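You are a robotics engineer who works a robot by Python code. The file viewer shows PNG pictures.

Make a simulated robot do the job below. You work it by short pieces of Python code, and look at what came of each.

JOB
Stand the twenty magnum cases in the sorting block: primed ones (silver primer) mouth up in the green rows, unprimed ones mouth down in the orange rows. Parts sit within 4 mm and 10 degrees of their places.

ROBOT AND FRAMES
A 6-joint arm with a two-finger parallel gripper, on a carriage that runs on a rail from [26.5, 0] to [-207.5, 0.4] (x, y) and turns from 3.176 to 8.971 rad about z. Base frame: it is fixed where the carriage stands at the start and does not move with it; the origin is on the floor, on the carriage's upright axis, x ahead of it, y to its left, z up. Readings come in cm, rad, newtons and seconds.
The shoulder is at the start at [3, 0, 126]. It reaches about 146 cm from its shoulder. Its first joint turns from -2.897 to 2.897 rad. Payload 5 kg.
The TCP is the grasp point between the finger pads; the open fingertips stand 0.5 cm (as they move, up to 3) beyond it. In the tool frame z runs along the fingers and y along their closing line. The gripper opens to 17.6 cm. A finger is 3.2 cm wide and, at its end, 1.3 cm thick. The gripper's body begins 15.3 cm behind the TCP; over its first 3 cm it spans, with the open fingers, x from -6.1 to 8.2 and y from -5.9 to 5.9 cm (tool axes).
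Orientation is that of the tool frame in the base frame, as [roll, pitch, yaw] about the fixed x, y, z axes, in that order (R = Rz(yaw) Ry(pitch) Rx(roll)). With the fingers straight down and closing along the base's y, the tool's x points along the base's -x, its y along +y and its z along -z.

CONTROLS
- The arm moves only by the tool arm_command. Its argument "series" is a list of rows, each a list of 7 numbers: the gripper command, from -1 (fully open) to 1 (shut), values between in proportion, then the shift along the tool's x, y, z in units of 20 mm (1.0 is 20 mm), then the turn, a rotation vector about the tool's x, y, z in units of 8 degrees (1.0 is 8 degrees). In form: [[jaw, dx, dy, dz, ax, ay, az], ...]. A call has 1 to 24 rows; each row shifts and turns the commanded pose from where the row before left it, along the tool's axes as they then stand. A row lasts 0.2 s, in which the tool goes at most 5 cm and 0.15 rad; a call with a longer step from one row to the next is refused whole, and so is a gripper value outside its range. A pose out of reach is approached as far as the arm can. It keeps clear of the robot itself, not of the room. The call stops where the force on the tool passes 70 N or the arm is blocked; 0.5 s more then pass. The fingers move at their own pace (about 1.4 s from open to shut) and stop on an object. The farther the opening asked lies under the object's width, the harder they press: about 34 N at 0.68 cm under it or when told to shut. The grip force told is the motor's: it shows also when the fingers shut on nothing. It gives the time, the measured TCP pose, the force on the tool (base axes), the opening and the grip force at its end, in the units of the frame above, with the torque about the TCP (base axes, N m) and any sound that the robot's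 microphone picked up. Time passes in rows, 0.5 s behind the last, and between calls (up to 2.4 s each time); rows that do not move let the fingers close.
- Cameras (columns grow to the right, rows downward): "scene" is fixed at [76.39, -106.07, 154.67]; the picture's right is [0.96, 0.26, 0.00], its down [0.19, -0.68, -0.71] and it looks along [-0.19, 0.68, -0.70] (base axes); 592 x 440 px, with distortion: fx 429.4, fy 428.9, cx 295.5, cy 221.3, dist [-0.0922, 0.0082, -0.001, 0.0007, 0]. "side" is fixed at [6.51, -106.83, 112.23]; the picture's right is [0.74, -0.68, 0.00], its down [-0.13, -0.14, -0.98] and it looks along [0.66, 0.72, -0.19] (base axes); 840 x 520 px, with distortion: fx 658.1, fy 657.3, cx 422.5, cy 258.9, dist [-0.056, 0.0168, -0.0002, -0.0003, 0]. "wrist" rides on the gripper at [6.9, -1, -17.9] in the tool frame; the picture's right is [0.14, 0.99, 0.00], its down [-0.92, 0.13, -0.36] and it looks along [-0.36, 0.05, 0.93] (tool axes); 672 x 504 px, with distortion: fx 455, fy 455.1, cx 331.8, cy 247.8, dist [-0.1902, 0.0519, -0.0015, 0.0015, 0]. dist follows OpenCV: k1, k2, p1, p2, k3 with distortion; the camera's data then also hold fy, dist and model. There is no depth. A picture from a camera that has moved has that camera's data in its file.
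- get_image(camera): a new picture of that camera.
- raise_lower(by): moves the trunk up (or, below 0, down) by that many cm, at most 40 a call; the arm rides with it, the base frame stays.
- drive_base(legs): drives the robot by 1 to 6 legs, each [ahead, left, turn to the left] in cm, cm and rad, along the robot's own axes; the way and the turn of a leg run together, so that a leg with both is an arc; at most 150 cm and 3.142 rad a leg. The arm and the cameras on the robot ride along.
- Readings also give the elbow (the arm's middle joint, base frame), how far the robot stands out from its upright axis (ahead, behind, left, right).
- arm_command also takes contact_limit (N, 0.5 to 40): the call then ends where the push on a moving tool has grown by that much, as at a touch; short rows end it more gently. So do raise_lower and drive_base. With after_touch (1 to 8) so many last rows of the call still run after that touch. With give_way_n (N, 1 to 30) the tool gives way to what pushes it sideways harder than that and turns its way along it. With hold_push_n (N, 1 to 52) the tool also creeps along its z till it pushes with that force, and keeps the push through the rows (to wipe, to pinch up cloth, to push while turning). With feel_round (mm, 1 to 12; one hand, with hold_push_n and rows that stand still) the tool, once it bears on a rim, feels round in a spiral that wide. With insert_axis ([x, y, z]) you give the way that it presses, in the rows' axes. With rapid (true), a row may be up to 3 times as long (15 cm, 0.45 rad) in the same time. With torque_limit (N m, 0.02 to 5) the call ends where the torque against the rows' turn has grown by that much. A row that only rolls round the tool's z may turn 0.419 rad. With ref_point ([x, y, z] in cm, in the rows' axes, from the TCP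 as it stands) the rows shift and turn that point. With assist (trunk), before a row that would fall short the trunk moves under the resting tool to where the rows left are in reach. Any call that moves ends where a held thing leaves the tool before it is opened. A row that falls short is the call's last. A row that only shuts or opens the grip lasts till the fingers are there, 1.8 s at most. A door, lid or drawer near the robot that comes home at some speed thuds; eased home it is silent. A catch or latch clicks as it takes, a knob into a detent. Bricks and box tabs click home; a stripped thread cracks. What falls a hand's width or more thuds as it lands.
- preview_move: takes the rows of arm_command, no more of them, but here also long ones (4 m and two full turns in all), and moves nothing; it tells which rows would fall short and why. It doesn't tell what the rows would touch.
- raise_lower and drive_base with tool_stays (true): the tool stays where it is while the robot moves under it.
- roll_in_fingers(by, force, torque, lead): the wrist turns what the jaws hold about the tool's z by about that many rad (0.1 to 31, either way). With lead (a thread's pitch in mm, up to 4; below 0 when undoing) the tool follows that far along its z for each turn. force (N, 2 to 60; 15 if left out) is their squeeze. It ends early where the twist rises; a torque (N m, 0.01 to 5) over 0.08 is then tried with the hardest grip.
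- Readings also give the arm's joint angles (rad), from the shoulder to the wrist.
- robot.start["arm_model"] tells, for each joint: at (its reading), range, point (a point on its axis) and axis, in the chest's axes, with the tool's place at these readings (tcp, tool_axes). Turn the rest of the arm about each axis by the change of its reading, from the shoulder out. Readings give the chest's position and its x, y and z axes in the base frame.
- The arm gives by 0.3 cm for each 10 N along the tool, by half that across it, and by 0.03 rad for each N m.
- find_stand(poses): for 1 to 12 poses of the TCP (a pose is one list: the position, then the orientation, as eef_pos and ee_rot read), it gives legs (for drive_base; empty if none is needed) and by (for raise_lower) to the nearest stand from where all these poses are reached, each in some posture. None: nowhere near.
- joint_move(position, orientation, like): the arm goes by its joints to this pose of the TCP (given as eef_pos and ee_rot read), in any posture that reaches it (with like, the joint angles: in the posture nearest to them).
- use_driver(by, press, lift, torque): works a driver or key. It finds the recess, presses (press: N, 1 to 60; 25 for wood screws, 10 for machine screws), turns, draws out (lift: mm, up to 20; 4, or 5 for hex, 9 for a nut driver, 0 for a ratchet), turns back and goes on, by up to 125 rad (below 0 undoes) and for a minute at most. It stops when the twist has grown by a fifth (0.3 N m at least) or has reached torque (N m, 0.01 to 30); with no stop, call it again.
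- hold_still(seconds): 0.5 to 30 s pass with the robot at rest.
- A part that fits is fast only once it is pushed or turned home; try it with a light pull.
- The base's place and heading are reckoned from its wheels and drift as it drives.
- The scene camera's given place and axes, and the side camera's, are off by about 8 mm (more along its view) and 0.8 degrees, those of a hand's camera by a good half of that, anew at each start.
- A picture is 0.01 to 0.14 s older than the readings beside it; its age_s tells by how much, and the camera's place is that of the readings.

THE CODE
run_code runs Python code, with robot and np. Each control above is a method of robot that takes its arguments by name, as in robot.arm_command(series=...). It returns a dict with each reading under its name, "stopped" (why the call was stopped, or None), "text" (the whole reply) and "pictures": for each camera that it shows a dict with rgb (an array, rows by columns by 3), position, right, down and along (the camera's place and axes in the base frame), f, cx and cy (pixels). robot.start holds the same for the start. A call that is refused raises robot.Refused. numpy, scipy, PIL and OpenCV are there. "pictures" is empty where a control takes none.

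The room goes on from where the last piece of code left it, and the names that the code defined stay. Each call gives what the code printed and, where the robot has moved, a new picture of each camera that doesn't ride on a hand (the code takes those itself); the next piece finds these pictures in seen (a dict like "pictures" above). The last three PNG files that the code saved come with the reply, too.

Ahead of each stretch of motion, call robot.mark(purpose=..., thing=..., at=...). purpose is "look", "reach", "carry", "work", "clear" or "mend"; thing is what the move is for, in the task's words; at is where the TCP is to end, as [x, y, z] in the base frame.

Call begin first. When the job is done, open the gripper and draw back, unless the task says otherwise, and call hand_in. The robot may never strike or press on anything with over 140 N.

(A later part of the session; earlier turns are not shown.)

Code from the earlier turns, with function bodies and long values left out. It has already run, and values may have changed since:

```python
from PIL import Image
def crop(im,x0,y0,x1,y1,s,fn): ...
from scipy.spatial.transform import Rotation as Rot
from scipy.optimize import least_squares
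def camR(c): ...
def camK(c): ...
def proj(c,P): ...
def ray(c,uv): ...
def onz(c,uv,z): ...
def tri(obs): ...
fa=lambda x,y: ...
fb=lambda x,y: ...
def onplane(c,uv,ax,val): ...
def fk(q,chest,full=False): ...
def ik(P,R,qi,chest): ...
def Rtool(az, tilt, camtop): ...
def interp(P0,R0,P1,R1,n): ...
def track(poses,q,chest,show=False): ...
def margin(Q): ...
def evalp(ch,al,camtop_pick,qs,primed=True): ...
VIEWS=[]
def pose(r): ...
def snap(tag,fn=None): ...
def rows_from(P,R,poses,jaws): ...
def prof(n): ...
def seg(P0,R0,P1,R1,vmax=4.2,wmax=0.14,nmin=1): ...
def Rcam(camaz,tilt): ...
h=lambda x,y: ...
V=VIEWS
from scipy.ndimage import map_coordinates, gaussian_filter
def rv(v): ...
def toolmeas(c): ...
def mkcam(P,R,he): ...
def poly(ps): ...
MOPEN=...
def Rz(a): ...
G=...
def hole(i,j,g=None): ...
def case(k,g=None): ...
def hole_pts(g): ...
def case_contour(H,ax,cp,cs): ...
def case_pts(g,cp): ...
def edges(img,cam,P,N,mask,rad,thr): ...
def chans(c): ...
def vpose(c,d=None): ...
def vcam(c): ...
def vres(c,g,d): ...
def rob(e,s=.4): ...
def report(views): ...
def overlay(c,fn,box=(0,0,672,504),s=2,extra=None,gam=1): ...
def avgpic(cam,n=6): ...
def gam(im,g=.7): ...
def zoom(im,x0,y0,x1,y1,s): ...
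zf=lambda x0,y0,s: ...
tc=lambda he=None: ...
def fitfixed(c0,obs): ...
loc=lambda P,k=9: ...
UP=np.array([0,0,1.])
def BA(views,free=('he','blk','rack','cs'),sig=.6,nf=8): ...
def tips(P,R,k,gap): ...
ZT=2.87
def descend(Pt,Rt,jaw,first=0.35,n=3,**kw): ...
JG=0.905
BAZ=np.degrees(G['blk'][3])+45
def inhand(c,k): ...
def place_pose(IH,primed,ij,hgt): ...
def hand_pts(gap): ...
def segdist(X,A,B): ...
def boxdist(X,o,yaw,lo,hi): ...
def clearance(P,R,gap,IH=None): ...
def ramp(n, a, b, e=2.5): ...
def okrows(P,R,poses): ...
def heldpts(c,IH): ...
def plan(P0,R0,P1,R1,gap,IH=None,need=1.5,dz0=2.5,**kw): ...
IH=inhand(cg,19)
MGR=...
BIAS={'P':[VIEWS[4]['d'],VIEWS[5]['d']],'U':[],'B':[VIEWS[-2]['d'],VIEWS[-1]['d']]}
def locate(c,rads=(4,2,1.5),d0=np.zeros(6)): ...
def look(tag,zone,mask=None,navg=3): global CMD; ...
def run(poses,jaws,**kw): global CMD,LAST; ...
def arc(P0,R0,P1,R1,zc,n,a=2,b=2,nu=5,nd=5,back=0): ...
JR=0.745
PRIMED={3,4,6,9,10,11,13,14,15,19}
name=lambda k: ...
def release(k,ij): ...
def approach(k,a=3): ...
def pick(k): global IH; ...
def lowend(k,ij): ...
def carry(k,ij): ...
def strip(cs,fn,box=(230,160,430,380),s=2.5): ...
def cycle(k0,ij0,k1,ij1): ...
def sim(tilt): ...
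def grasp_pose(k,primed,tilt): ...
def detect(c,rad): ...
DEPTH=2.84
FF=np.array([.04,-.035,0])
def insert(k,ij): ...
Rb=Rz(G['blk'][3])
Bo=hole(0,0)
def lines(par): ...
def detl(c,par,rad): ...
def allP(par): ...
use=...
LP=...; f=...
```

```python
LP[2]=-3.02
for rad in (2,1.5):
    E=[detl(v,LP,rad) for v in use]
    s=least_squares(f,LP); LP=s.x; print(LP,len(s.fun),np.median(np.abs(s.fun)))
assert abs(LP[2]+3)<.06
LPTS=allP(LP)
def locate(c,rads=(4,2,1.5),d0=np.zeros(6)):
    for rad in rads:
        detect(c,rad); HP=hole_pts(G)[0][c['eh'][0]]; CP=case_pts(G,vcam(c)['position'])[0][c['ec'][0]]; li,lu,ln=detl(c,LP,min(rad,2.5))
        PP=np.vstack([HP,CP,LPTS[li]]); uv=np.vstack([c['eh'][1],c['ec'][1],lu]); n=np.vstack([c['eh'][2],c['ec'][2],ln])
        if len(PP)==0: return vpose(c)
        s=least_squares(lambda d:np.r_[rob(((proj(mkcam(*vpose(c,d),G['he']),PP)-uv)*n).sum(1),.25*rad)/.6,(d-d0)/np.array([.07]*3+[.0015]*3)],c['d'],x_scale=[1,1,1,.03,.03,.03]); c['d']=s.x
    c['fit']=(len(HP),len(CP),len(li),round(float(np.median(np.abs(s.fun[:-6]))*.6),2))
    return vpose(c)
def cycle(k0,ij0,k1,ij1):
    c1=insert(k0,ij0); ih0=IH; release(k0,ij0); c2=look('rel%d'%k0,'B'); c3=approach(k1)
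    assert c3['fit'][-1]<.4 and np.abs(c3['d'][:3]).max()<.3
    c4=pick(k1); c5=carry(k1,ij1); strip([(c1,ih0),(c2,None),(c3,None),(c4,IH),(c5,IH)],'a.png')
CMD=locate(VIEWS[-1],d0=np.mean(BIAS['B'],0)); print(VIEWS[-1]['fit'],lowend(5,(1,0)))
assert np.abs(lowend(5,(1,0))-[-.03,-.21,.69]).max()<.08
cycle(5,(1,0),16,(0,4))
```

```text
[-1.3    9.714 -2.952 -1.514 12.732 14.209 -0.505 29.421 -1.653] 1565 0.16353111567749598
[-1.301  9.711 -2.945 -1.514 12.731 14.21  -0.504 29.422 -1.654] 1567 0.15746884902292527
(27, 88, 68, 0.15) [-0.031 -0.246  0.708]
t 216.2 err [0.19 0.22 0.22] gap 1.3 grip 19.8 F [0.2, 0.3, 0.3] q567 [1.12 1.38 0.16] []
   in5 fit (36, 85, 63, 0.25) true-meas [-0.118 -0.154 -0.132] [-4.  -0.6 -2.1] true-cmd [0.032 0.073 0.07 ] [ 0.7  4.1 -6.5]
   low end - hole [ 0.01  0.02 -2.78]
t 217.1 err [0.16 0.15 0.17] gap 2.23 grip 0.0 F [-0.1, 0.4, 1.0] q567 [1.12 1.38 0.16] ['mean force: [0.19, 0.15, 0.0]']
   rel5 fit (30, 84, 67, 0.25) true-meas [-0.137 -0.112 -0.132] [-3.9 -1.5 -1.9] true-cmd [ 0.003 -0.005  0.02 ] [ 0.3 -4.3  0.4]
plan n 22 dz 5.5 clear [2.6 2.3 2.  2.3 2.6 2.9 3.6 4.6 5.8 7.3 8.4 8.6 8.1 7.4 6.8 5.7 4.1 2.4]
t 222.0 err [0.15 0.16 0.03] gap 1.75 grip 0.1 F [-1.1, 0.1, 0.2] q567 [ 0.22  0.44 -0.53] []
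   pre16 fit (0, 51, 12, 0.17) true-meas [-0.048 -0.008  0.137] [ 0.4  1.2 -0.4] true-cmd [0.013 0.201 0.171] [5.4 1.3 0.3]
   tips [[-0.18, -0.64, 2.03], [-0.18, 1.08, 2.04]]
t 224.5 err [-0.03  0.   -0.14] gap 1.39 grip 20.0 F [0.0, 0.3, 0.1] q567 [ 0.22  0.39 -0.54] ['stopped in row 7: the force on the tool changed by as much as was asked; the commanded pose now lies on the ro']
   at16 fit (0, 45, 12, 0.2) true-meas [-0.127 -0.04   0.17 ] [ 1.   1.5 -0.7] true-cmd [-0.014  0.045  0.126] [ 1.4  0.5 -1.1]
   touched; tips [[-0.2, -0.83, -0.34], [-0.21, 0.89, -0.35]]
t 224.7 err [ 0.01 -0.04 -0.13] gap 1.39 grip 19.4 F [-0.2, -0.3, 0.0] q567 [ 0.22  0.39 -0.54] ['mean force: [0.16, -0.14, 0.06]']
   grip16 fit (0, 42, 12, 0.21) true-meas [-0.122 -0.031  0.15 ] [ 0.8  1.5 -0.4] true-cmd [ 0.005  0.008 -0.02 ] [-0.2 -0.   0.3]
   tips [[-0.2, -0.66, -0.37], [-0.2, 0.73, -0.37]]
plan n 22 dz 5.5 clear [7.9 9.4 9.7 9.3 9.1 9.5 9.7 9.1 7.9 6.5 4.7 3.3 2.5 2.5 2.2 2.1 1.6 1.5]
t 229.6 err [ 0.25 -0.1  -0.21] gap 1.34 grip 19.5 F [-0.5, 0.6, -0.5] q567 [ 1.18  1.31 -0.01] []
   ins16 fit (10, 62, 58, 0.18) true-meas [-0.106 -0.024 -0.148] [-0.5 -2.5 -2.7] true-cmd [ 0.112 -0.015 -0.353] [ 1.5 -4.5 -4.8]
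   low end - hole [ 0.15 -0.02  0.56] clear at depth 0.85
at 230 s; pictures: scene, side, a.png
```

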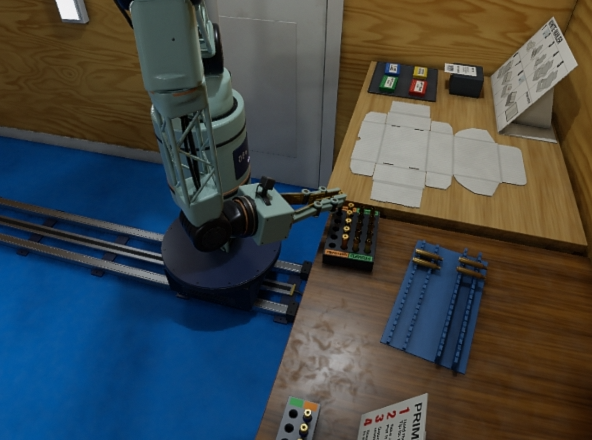

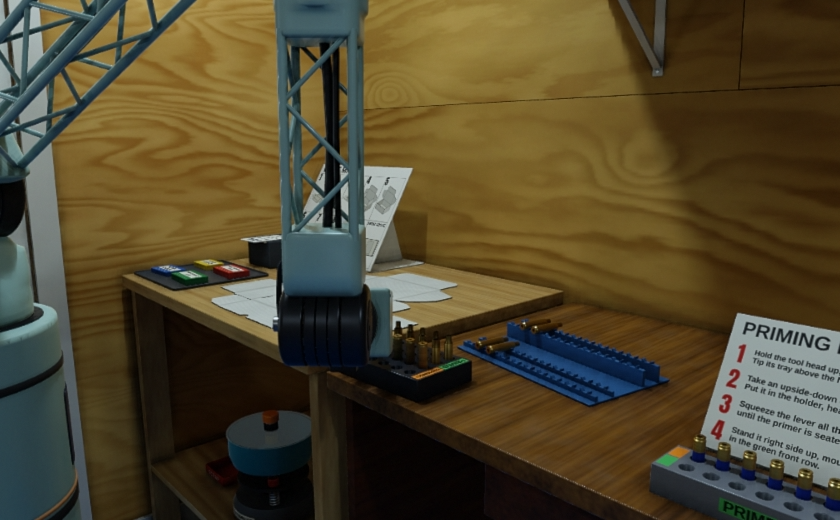

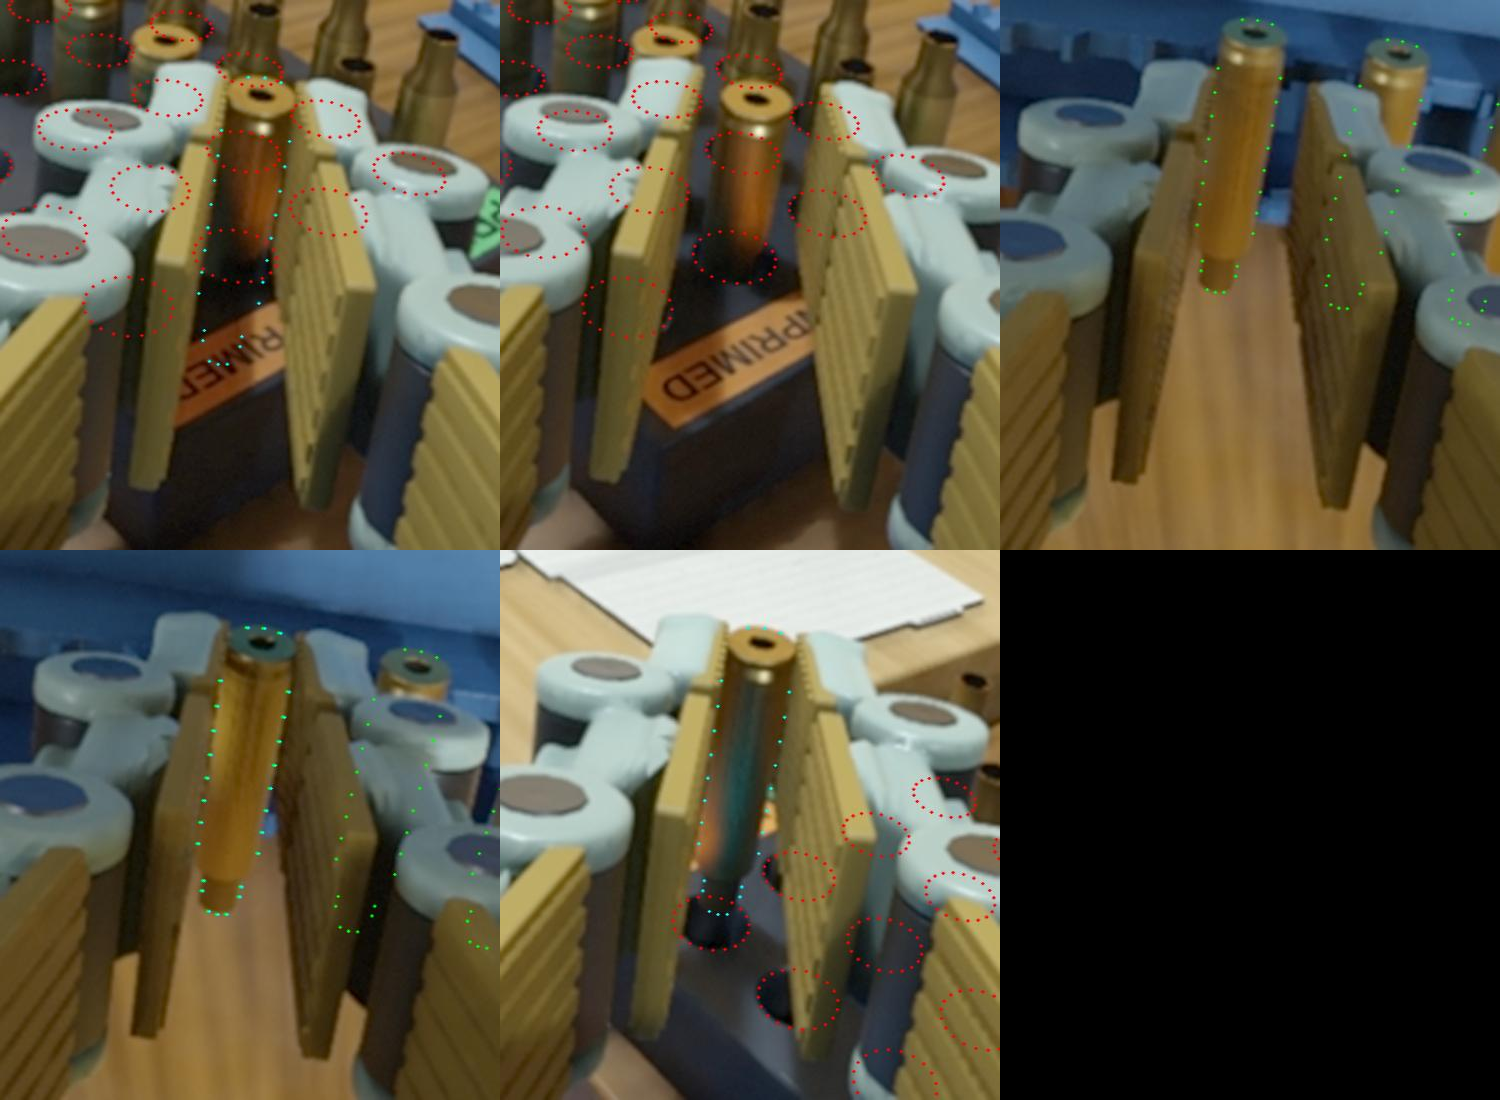

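```python
cycle(16,(0,4),17,(0,3))
```

```text
t 231.7 err [-0.01  0.01  0.21] gap 1.34 grip 19.7 F [1.4, 2.2, 0.3] q567 [ 1.18  1.28 -0.05] []
   in16 fit (1, 47, 61, 0.15) true-meas [-0.08  -0.035 -0.103] [-1.1 -2.5 -3.5] true-cmd [-0.056 -0.022  0.1  ] [-8.1  1.4  3.6]
   low end - hole [-0.04 -0.07 -2.76]
t 232.5 err [0.04 0.02 0.1 ] gap 2.26 grip 0.1 F [0.8, -0.5, 0.0] q567 [ 1.18  1.28 -0.05] ['mean force: [0.79, 0.35, 0.12]']
   rel16 fit (0, 46, 59, 0.15) true-meas [-0.088 -0.016 -0.095] [-1.  -2.5 -2.1] true-cmd [-0.01  -0.005 -0.002] [-0.4  0.3 -0.6]
plan n 22 dz 5.5 clear [2.7 2.4 2.3 1.9 2.2 2.  1.9 3.2 4.8 6.3 7.6 7.7 8.  7.6 6.8 5.7 4.1 2.4]
t 237.4 err [0.29 0.16 0.08] gap 1.75 grip 0.1 F [0.4, -0.5, -0.9] q567 [ 0.21  0.42 -0.49] []
   pre17 fit (0, 46, 13, 0.2) true-meas [-0.166 -0.049  0.1  ] [ 0.1  1.5 -0.4] true-cmd [0.073 0.126 0.184] [ 3.1 -0.   3.9]
   tips [[-0.1, -0.72, 2.05], [-0.11, 1.0, 2.05]]
t 239.5 err [ 0.17 -0.02 -0.08] gap 1.55 grip 21.1 F [-0.2, -1.2, -0.7] q567 [ 0.23  0.38 -0.52] ['stopped in row 7: the force on the tool changed by as much as was asked; the commanded pose now lies on the ro']
   at17 fit (0, 43, 11, 0.24) true-meas [-0.157 -0.042  0.137] [0.5 1.4 0.2] true-cmd [-0.249 -0.007  0.121] [0.2 1.5 0.1]
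   touched; tips [[-0.22, -0.88, -0.3], [-0.23, 0.84, -0.29]]
t 240.4 err [ 0.23 -0.03 -0.11] gap 1.34 grip 19.6 F [-0.3, -0.4, -0.2] q567 [ 0.23  0.39 -0.52] ['mean force: [-0.55, -0.17, 0.69]']
   grip17 fit (0, 37, 11, 0.29) true-meas [-0.109 -0.078  0.162] [0.4 1.3 0.3] true-cmd [-0.009 -0.047 -0.004] [2.4 0.4 2.6]
   tips [[-0.23, -0.74, -0.3], [-0.23, 0.6, -0.29]]
plan n 22 dz 5.5 clear [7.9 9.4 9.8 9.5 9.5 9.9 9.5 9.1 8.1 6.6 4.9 3.2 2.7 2.3 2.2 2.  1.6 1.5]
t 245.2 err [ 0.1   0.04 -0.31] gap 1.34 grip 19.3 F [0.9, 0.4, 0.0] q567 [1.14 1.33 0.04] []
   ins17 fit (8, 54, 59, 0.19) true-meas [ 0.017 -0.048 -0.135] [-1.6 -1.5 -4.9] true-cmd [ 0.112  0.071 -0.389] [-1.4 -2.9 -1.6]
   low end - hole [0.13 0.06 0.51] clear at depth 0.86
at 245 s; pictures: scene, side, a.png
```

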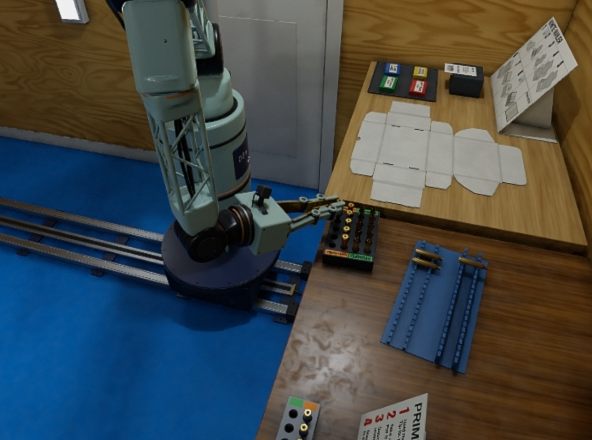

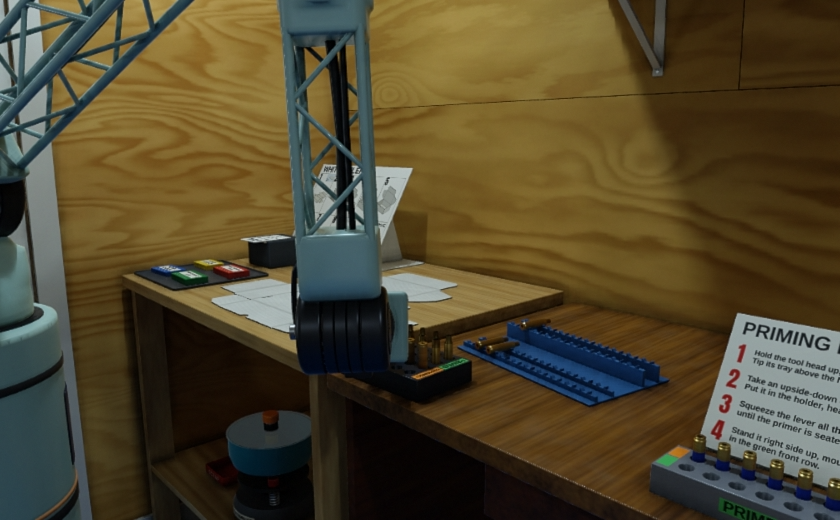

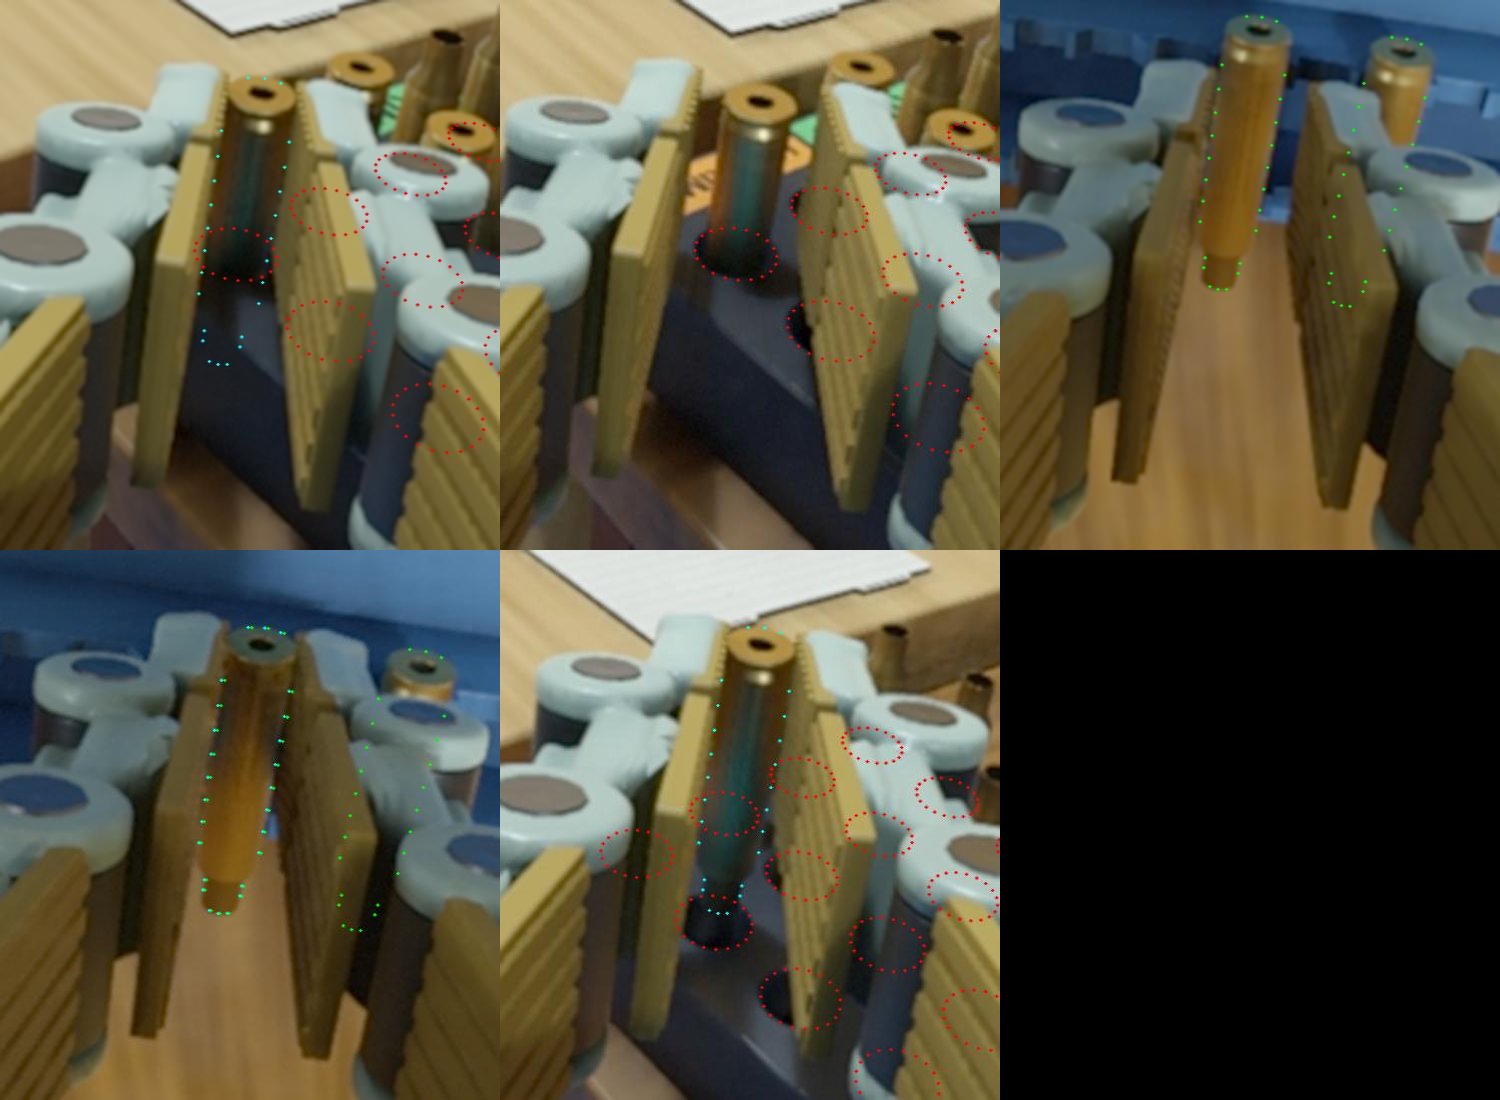

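```python
print([(v['tag'],v['d'][2].round(2)) for v in VIEWS if v['tag'][:3] in('pre','gri') and 'r' in v][-14:])
def locate(c,rads=(4,2,1.5),d0=np.zeros(6)):
    sg=np.array([.07]*3+[.0015]*3); d0=d0.copy()
    if c['tag'][:3] in ('pre','gri') or c['tag'][:2]=='at': d0[2]=.06; sg[2]=.035
    for rad in rads:
        detect(c,rad); HP=hole_pts(G)[0][c['eh'][0]]; CP=case_pts(G,vcam(c)['position'])[0][c['ec'][0]]; li,lu,ln=detl(c,LP,min(rad,2.5))
        PP=np.vstack([HP,CP,LPTS[li]]); uv=np.vstack([c['eh'][1],c['ec'][1],lu]); n=np.vstack([c['eh'][2],c['ec'][2],ln])
        if len(PP)==0: return vpose(c)
        s=least_squares(lambda d:np.r_[rob(((proj(mkcam(*vpose(c,d),G['he']),PP)-uv)*n).sum(1),.25*rad)/.6,(d-d0)/sg],c['d'],x_scale=[1,1,1,.03,.03,.03]); c['d']=s.x
    c['fit']=(len(HP),len(CP),len(li),round(float(np.median(np.abs(s.fun[:-6]))*.6),2))
    return vpose(c)
cg=[v for v in VIEWS if v['tag']=='grip17'][0]; locate(cg,d0=np.mean(BIAS['U'][:10],0)); print(IH,inhand(cg,17),cg['d']); IH=inhand(cg,17)
def grasp_pose(k,primed,tilt):
    H,ax=case(k); az=np.degrees(G['rack'][2]); t=np.tan(np.radians(tilt))
    R=Rcam(az+180,tilt); sc=-0.15; d=0.05+(0.8-sc)*t
    return H+sc*ax-[0,0,d]-R@np.array([1.6,0,ZT]),R
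cycle(17,(0,3),18,(0,2))
```

```text
[('pre0', np.float64(0.05)), ('grip0', np.float64(0.09)), ('pre1', np.float64(0.06)), ('grip1', np.float64(0.09)), ('pre2', np.float64(0.08)), ('grip2', np.float64(0.04)), ('pre12', np.float64(0.05)), ('grip12', np.float64(0.04)), ('pre5', np.float64(0.08)), ('grip5', np.float64(0.15)), ('pre16', np.float64(0.14)), ('grip16', np.float64(0.15)), ('pre17', np.float64(0.1)), ('grip17', np.float64(0.16))]
(array([1.303, 0.   , 2.646]), array([-0.967,  0.   ,  0.256])) (array([1.313, 0.   , 2.56 ]), array([-0.967,  0.   ,  0.256])) [-0.076 -0.069  0.081 -0.     0.001  0.   ]
t 247.3 err [ 0.06 -0.01  0.27] gap 1.34 grip 19.0 F [-0.7, -0.4, 0.3] q567 [1.15 1.31 0.  ] []
   in17 fit (0, 52, 61, 0.21) true-meas [-0.054 -0.007 -0.101] [-1.5 -2.1 -3. ] true-cmd [ 0.002 -0.064  0.087] [-5.  -0.2 -1.4]
   low end - hole [ 0.02 -0.1  -2.76]
t 248.1 err [0.06 0.06 0.18] gap 2.22 grip 0.0 F [0.1, 0.8, 0.2] q567 [1.15 1.31 0.  ] ['mean force: [-0.12, 0.02, -0.12]']
   rel17 fit (3, 53, 59, 0.23) true-meas [-0.055 -0.006 -0.12 ] [-1.5 -2.  -2.5] true-cmd [ 0.006  0.01  -0.013] [-0.7  0.1 -0.9]
plan n 22 dz 5.5 clear [2.6 2.3 2.1 2.  2.  2.2 2.3 3.4 5.  6.6 7.5 7.6 7.9 7.7 6.9 5.7 4.2 2.6]
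t 253.0 err [-0.    0.22 -0.06] gap 1.75 grip 0.0 F [0.6, 0.3, 0.4] q567 [ 0.19  0.4  -0.45] []
   pre18 fit (0, 43, 0, 0.21) true-meas [ 0.005 -0.068  0.062] [-0.2  1.  -0.7] true-cmd [-0.013  0.176  0.093] [3.7 3.5 7.1]
   tips [[-0.2, -0.69, 1.99], [-0.21, 1.03, 1.99]]
t 255.2 err [ 0.07 -0.03 -0.05] gap 1.28 grip 20.0 F [1.2, 0.1, 0.0] q567 [ 0.21  0.35 -0.46] []
   grip18 fit (0, 35, 5, 0.21) true-meas [-0.027 -0.002  0.077] [ 0.1  1.2 -0.5] true-cmd [-0.07   0.028 -0.019] [-0.5 -4.3 -0.6]
   tips [[-0.21, -0.62, -0.33], [-0.21, 0.66, -0.33]]
plan n 22 dz 5.5 clear [ 8.4  9.9 10.2  9.8  9.8  9.8  9.5  9.1  8.3  6.8  5.2  3.4  2.5  2.3  2.4  1.9  1.6  1.5]
t 260.1 err [ 0.18 -0.01 -0.01] gap 1.28 grip 19.4 F [-1.0, 1.1, 0.5] q567 [1.12 1.35 0.1 ] []
   ins18 fit (9, 44, 66, 0.17) true-meas [-0.079 -0.049 -0.135] [-2.1 -3.  -3.4] true-cmd [ 0.041 -0.052 -0.144] [ 1.5  1.3 -3.3]
   low end - hole [ 0.04 -0.05  0.76] clear at depth 0.86
at 260 s; pictures: scene, side, a.png
```

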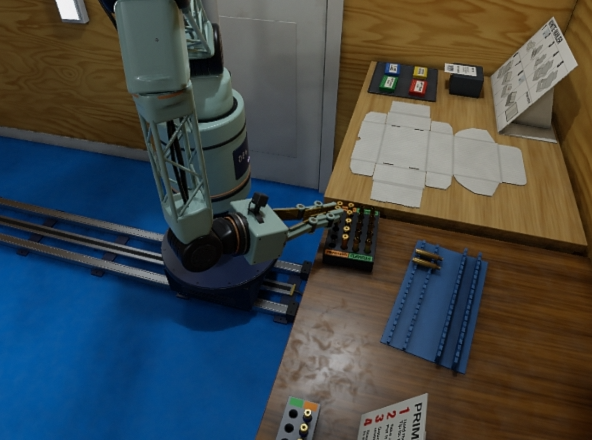

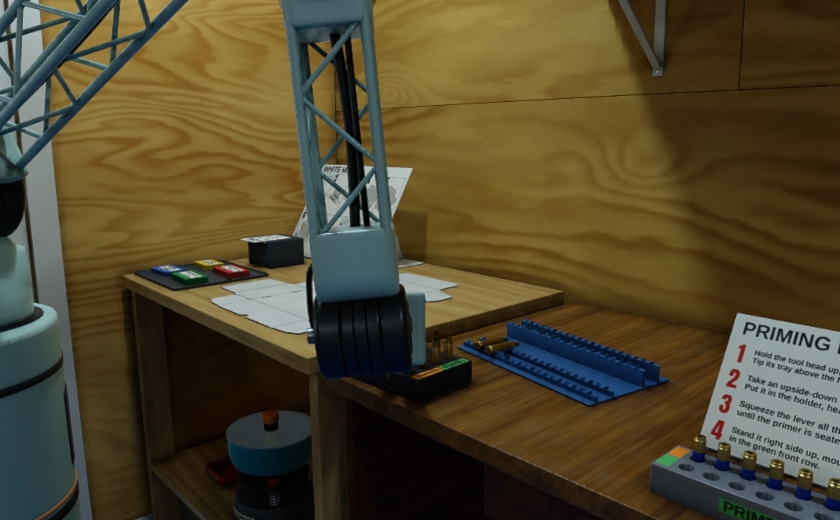

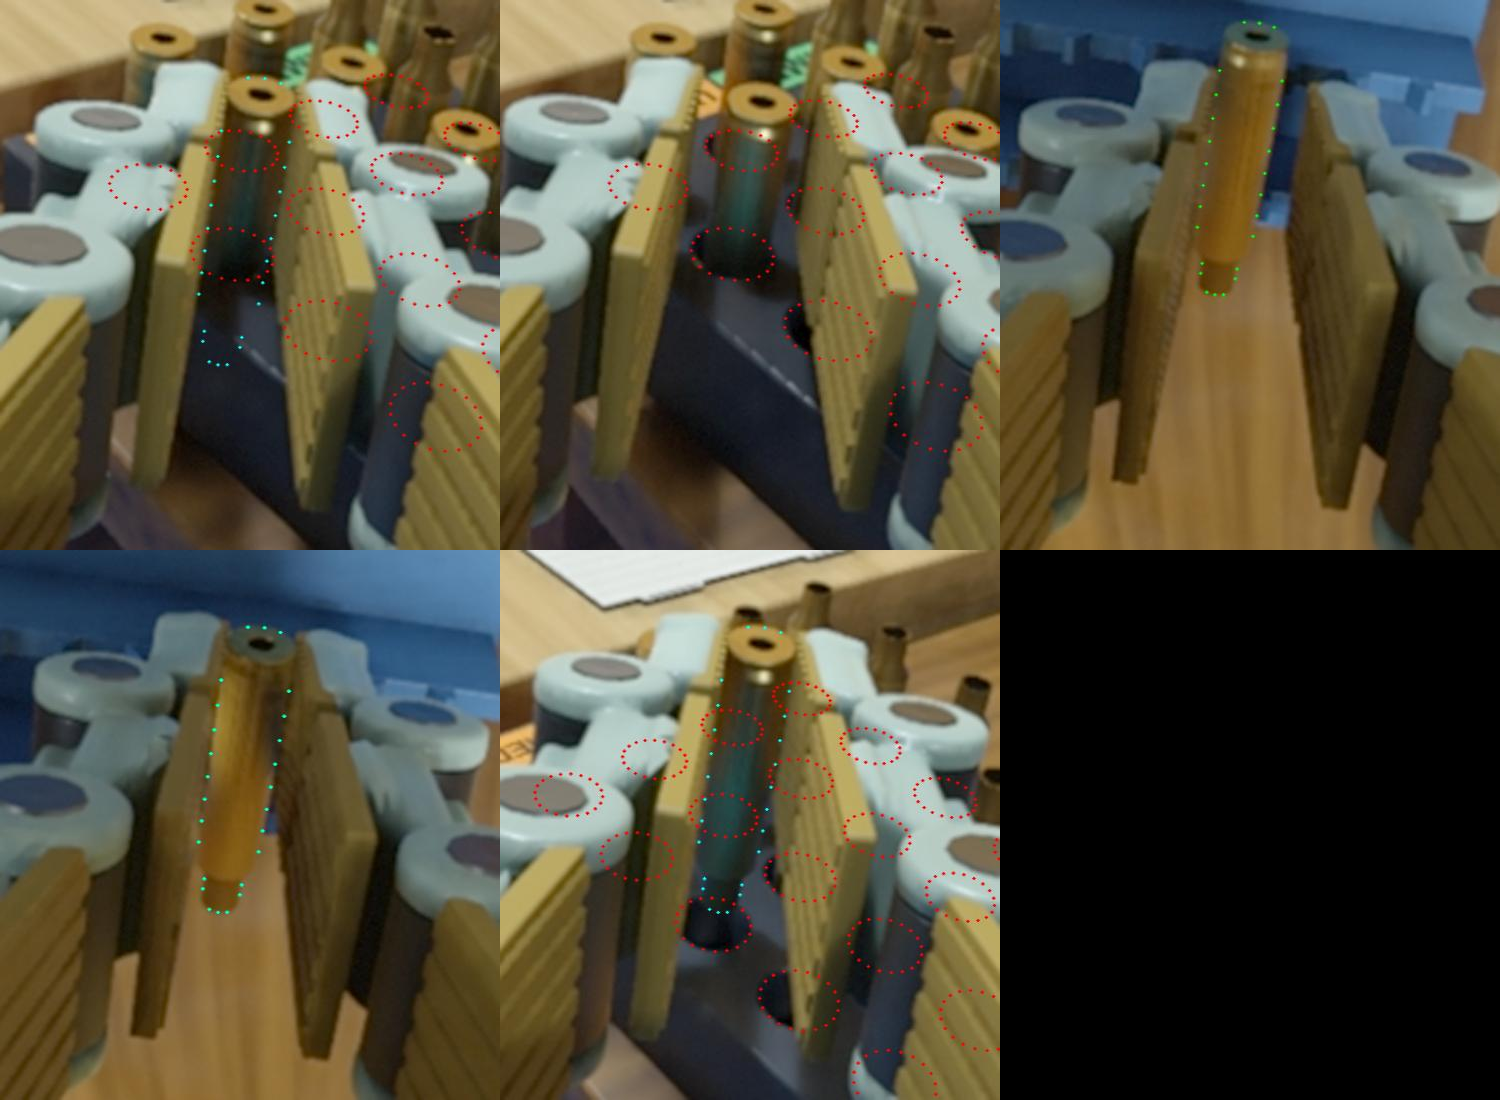

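```python
cycle(18,(0,2),7,(0,1))
```

```text
t 262.3 err [0.09 0.04 0.13] gap 1.28 grip 19.6 F [0.1, 0.2, -0.6] q567 [1.12 1.33 0.06] []
   in18 fit (0, 40, 69, 0.16) true-meas [-0.107 -0.079 -0.057] [-2.6 -2.8 -4. ] true-cmd [0.029 0.042 0.047] [ 0.1  1.9 -1.4]
   low end - hole [ 0.03  0.03 -2.8 ]
t 263.3 err [ 0.06 -0.    0.1 ] gap 2.22 grip 0.0 F [-0.2, -0.1, 0.4] q567 [1.12 1.33 0.06] ['mean force: [-0.2, 0.01, -0.29]']
   rel18 fit (0, 41, 65, 0.17) true-meas [-0.106 -0.063 -0.036] [-2.1 -2.9 -3.2] true-cmd [0.006 0.002 0.018] [-1.   0.8 -0.2]
plan n 22 dz 5.5 clear [2.6 2.4 2.1 2.2 1.9 1.9 1.8 2.4 2.1 2.7 3.4 4.2 5.2 6.4 7.6 6.9 4.9 2.8]
t 268.2 err [-0.06  0.18  0.12] gap 1.71 grip 0.1 F [0.5, -0.1, -0.2] q567 [ 0.36  0.26 -0.69] []
   pre7 fit (0, 19, 47, 0.15) true-meas [-0.069 -0.023  0.082] [ 0.4  0.9 -1.4] true-cmd [-0.099  0.192  0.187] [1.3 2.  5.2]
   tips [[-0.28, -0.69, 2.08], [-0.29, 1.03, 2.09]]
t 270.4 err [ 0.13  0.   -0.01] gap 1.35 grip 17.5 F [-0.4, -1.1, 0.3] q567 [ 0.45  0.22 -0.78] []
   grip7 fit (0, 3, 43, 0.1) true-meas [-0.085 -0.005  0.064] [ 0.   1.2 -0.6] true-cmd [0.041 0.04  0.123] [ 2.1 -5.6 -6.2]
   tips [[-0.1, -0.61, -0.19], [-0.1, 0.74, -0.18]]
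plan n 22 dz 5.0 clear [ 8.7 10.4  9.8  8.8  7.9  7.3  6.7  5.9  4.9  3.5  2.5  2.2  1.9  2.1  1.8  1.7  1.5  1.4]
t 275.3 err [ 0.17 -0.28 -0.14] gap 1.31 grip 17.3 F [0.4, 1.2, -0.7] q567 [1.08 1.37 0.14] []
   ins7 fit (8, 22, 62, 0.17) true-meas [-0.077 -0.033 -0.103] [-2.7 -2.5 -3.8] true-cmd [ 0.016 -0.232 -0.199] [-3.   1.1  4.4]
   low end - hole [ 0.   -0.24  0.69] clear at depth 0.75
at 275 s; pictures: scene, side, a.png
```

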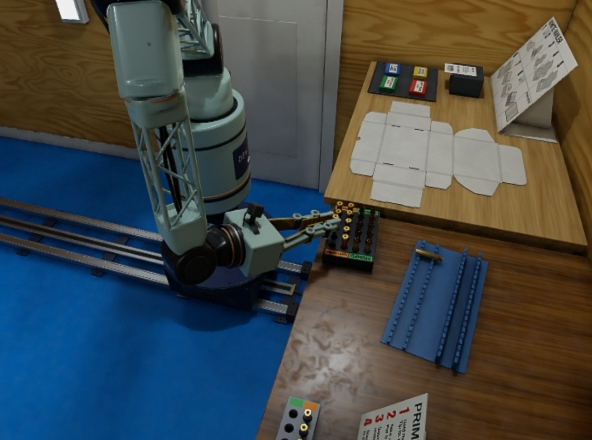

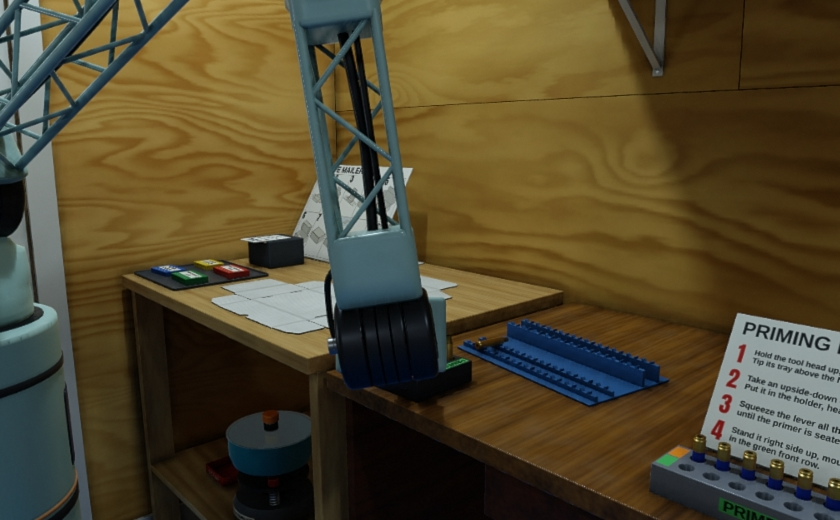

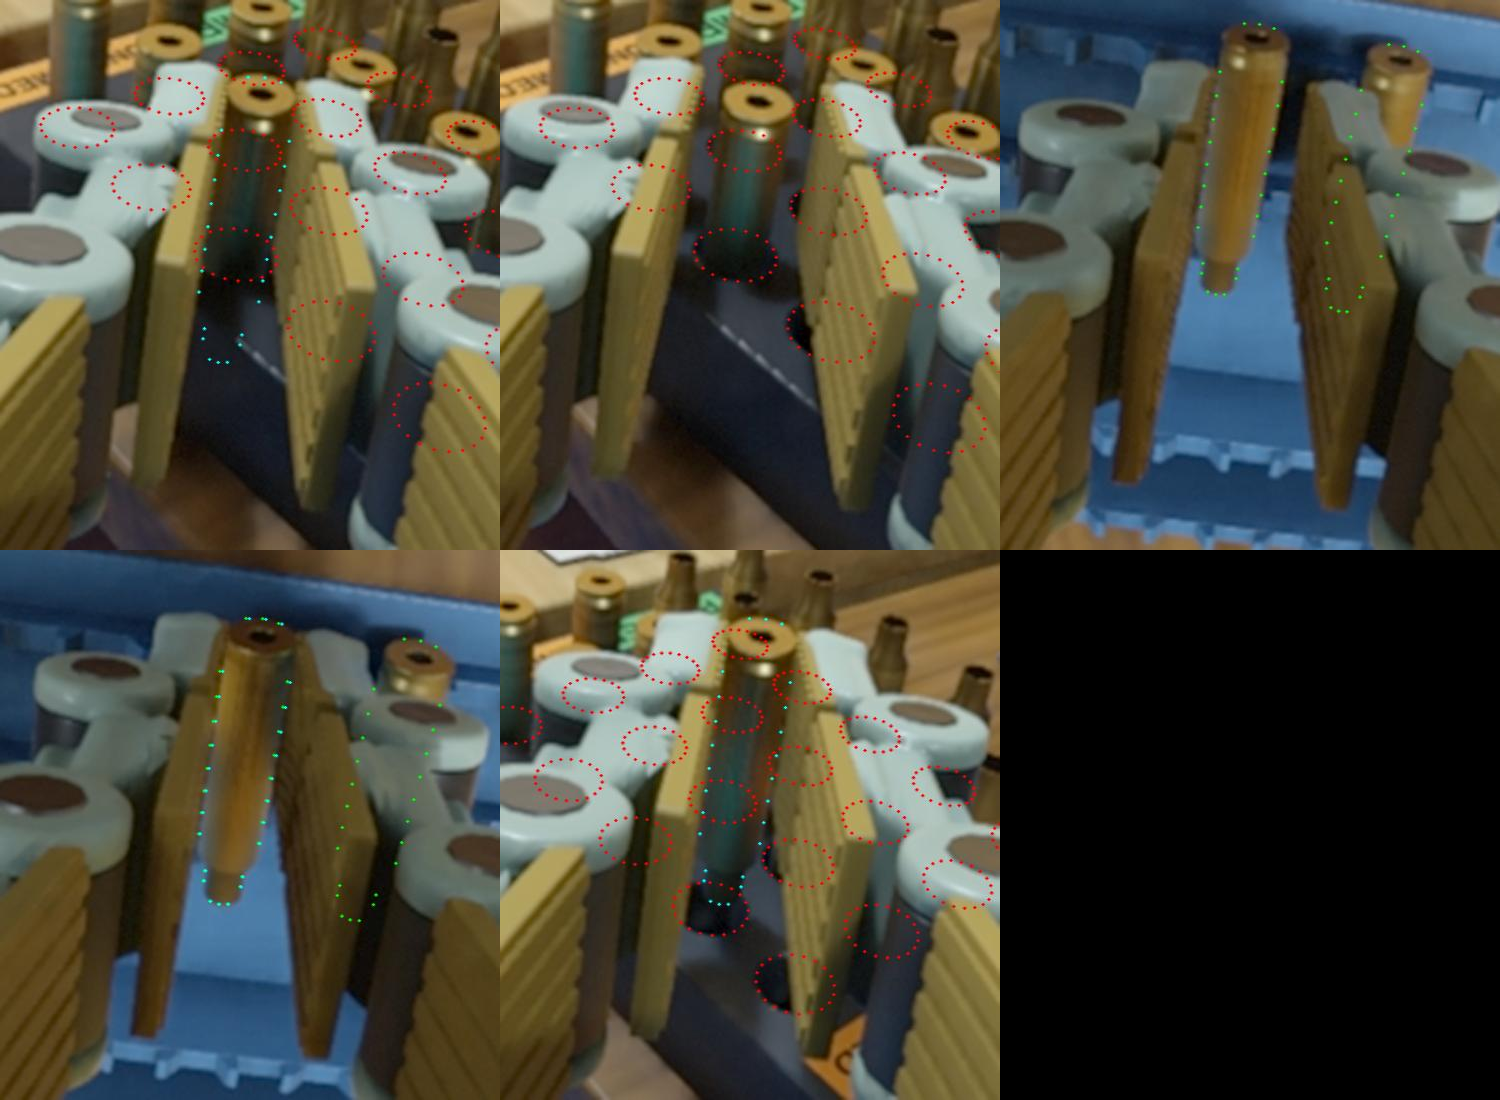

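```python
def grasp_pose(k,primed,tilt):
    H,ax=case(k); az=np.degrees(G['rack'][2]); t=np.tan(np.radians(tilt))
    R=Rcam(az+180,tilt); sc=-0.17; d=0.10+(0.8-sc)*t
    return H+sc*ax-[0,0,d]-R@np.array([1.6,0,ZT]),R
cycle(7,(0,1),8,(0,0))
```

```text
t 277.4 err [ 0.05  0.14 -0.06] gap 1.31 grip 17.6 F [-0.6, 0.5, 0.8] q567 [1.1  1.35 0.1 ] []
   in7 fit (0, 21, 64, 0.23) true-meas [-0.047 -0.107 -0.104] [-3.1 -3.  -3. ] true-cmd [-0.029  0.021 -0.094] [-3.8  1.  -4.5]
   low end - hole [-0.02 -0.06 -2.94]
t 278.2 err [0.08 0.11 0.03] gap 2.23 grip 0.2 F [0.2, -0.1, -0.6] q567 [1.1  1.35 0.1 ] ['mean force: [0.15, -0.03, 0.23]']
   rel7 fit (0, 22, 62, 0.17) true-meas [-0.039 -0.097 -0.087] [-2.3 -2.9 -3.7] true-cmd [0.004 0.002 0.01 ] [-0.7  0.9 -0.6]
plan n 22 dz 5.5 clear [2.5 2.2 1.7 1.6 1.7 1.9 1.9 2.1 1.9 2.7 3.3 4.2 5.3 6.7 8.1 6.7 4.8 2.8]
t 283.1 err [0.2  0.16 0.19] gap 1.75 grip 0.1 F [-1.4, 0.1, 0.0] q567 [ 0.39  0.24 -0.69] []
   pre8 fit (0, 16, 35, 0.11) true-meas [-0.128 -0.018  0.061] [-0.   1.2 -0.5] true-cmd [0.032 0.177 0.244] [ 8.  -3.1  5.6]
   tips [[-0.16, -0.66, 2.08], [-0.17, 1.06, 2.09]]
t 285.2 err [ 0.07 -0.06 -0.06] gap 1.36 grip 22.3 F [-0.6, 0.7, 0.1] q567 [ 0.38  0.2  -0.68] []
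   grip8 fit (0, 3, 36, 0.09) true-meas [-0.031  0.03   0.072] [ 0.1  1.  -0.5] true-cmd [-0.004  0.034  0.021] [-1.7  3.7 -2.6]
   tips [[-0.19, -0.65, -0.34], [-0.19, 0.71, -0.34]]
plan n 22 dz 5.5 clear [ 9.3 11.1 10.6  9.5  8.6  7.9  7.4  6.6  5.6  4.3  3.3  2.9  2.6  2.6  2.2  2.   1.7  1.5]
t 290.1 err [-0.   -0.06 -0.14] gap 1.33 grip 22.1 F [0.0, 0.2, 0.4] q567 [1.07 1.4  0.18] []
   ins8 fit (5, 0, 65, 0.11) true-meas [-0.091 -0.053 -0.07 ] [-2.1 -2.2 -4.1] true-cmd [-0.095 -0.085 -0.149] [-0.6 -2.8 -1.6]
   low end - hole [-0.08 -0.09  0.76] clear at depth 0.84
at 290 s; pictures: scene, side, a.png
```

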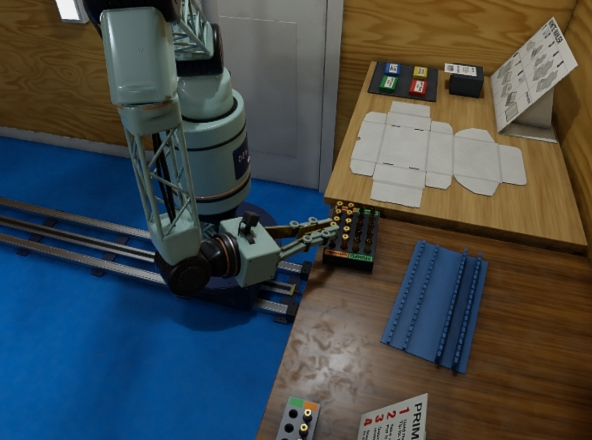

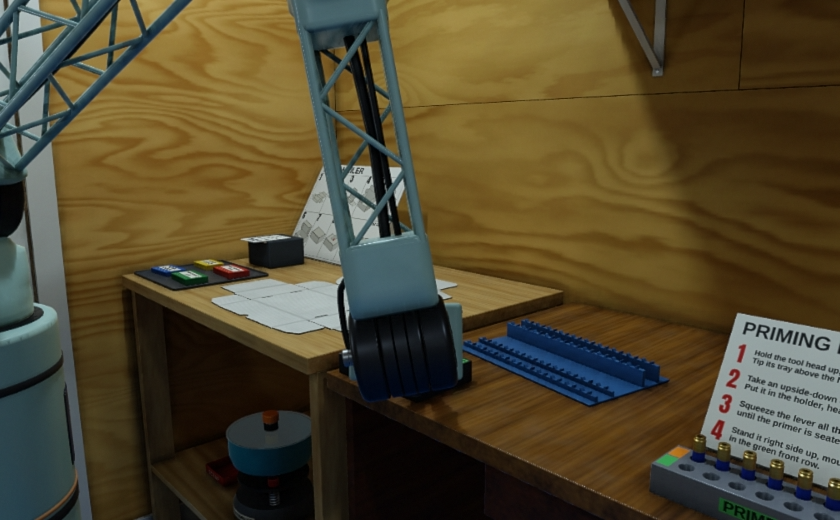

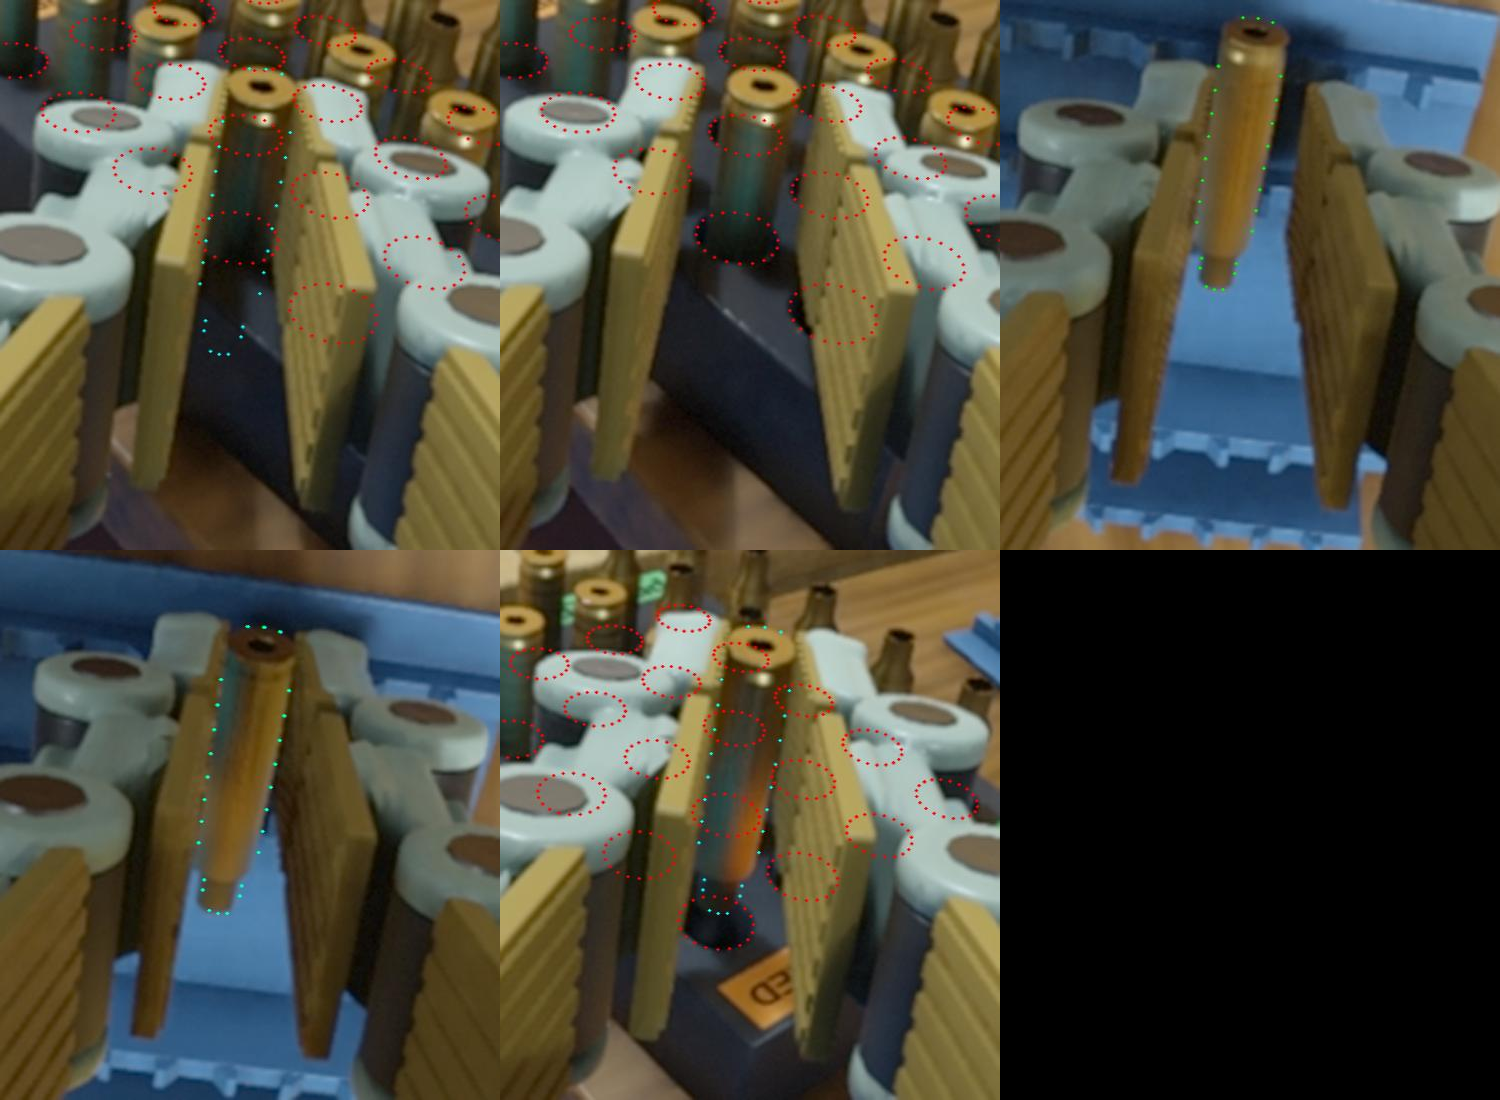

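```python
c1=insert(8,(0,0)); release(8,(0,0)); c2_=look('rel8','B')
P0,R0=CMD; u=R0[:,2]*[1,1,0]; u/=np.linalg.norm(u)
P1=P0-6.5*u+14*UP; R1=Rtool(BAZ,52,True); w=Rot.from_matrix(R1@R0.T).as_rotvec()
t=prof(11); ps=[(P0+(P1-P0)*s_,rv(w*max(0,(s_-.2)/.8))@R0) for s_ in t]
jaws=[JR]*5+[.3,-.2,-.7,-1,-1,-1]
print([round(clearance(P,R,8.8*(1-j)),1) for (P,R),j in zip(ps,jaws)])
assert 'every row is in reach' in robot.preview_move(series=rows_from(P0,R0,ps,jaws))['text']
robot.mark(purpose='clear',thing='sorting block with the twenty magnum cases',at=P1.round(1).tolist())
r=run(ps,jaws)
c=look('final','B',MOPEN,navg=6); Image.fromarray(zoom(gam(c['rgb'],.7),0,0,672,504,2)).save('a.png')
```

```text
t 292.2 err [ 0.18 -0.04 -0.02] gap 1.33 grip 22.6 F [-0.4, -0.6, 1.2] q567 [1.08 1.38 0.14] []
   in8 fit (0, 0, 61, 0.18) true-meas [-0.084 -0.046 -0.056] [-2.3 -2.7 -3.8] true-cmd [ 0.075 -0.027 -0.025] [-1.8 -1.7 -1.7]
   low end - hole [ 0.07 -0.06 -2.87]
t 292.8 err [ 0.11 -0.03  0.01] gap 2.23 grip 0.1 F [0.4, -0.4, -0.9] q567 [1.08 1.38 0.14] ['mean force: [-0.15, -0.29, -0.03]']
   rel8 fit (0, 0, 65, 0.18) true-meas [-0.109 -0.041 -0.076] [-2.8 -2.8 -3.5] true-cmd [-0.02  -0.005 -0.004] [-1.2  0.1 -0.8]
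[np.float64(0.4), np.float64(0.8), np.float64(1.6), np.float64(2.9), np.float64(4.3), np.float64(6.4), np.float64(8.9), np.float64(11.5), np.float64(13.6), np.float64(14.6), np.float64(15.2)]
t 295.5 err [0.23 0.02 0.07] gap 17.57 grip 0.1 F [0.2, 0.2, 0.4] q567 [0.85 1.2  0.5 ] []
   final fit (0, 0, 96, 0.11) true-meas [-0.132 -0.046 -0.095] [-1.5 -2.4 -2. ] true-cmd [ 0.021  0.052 -0.011] [ 0.4  0.8 -0.8]
at 296 s; pictures: scene, side, a.png
```

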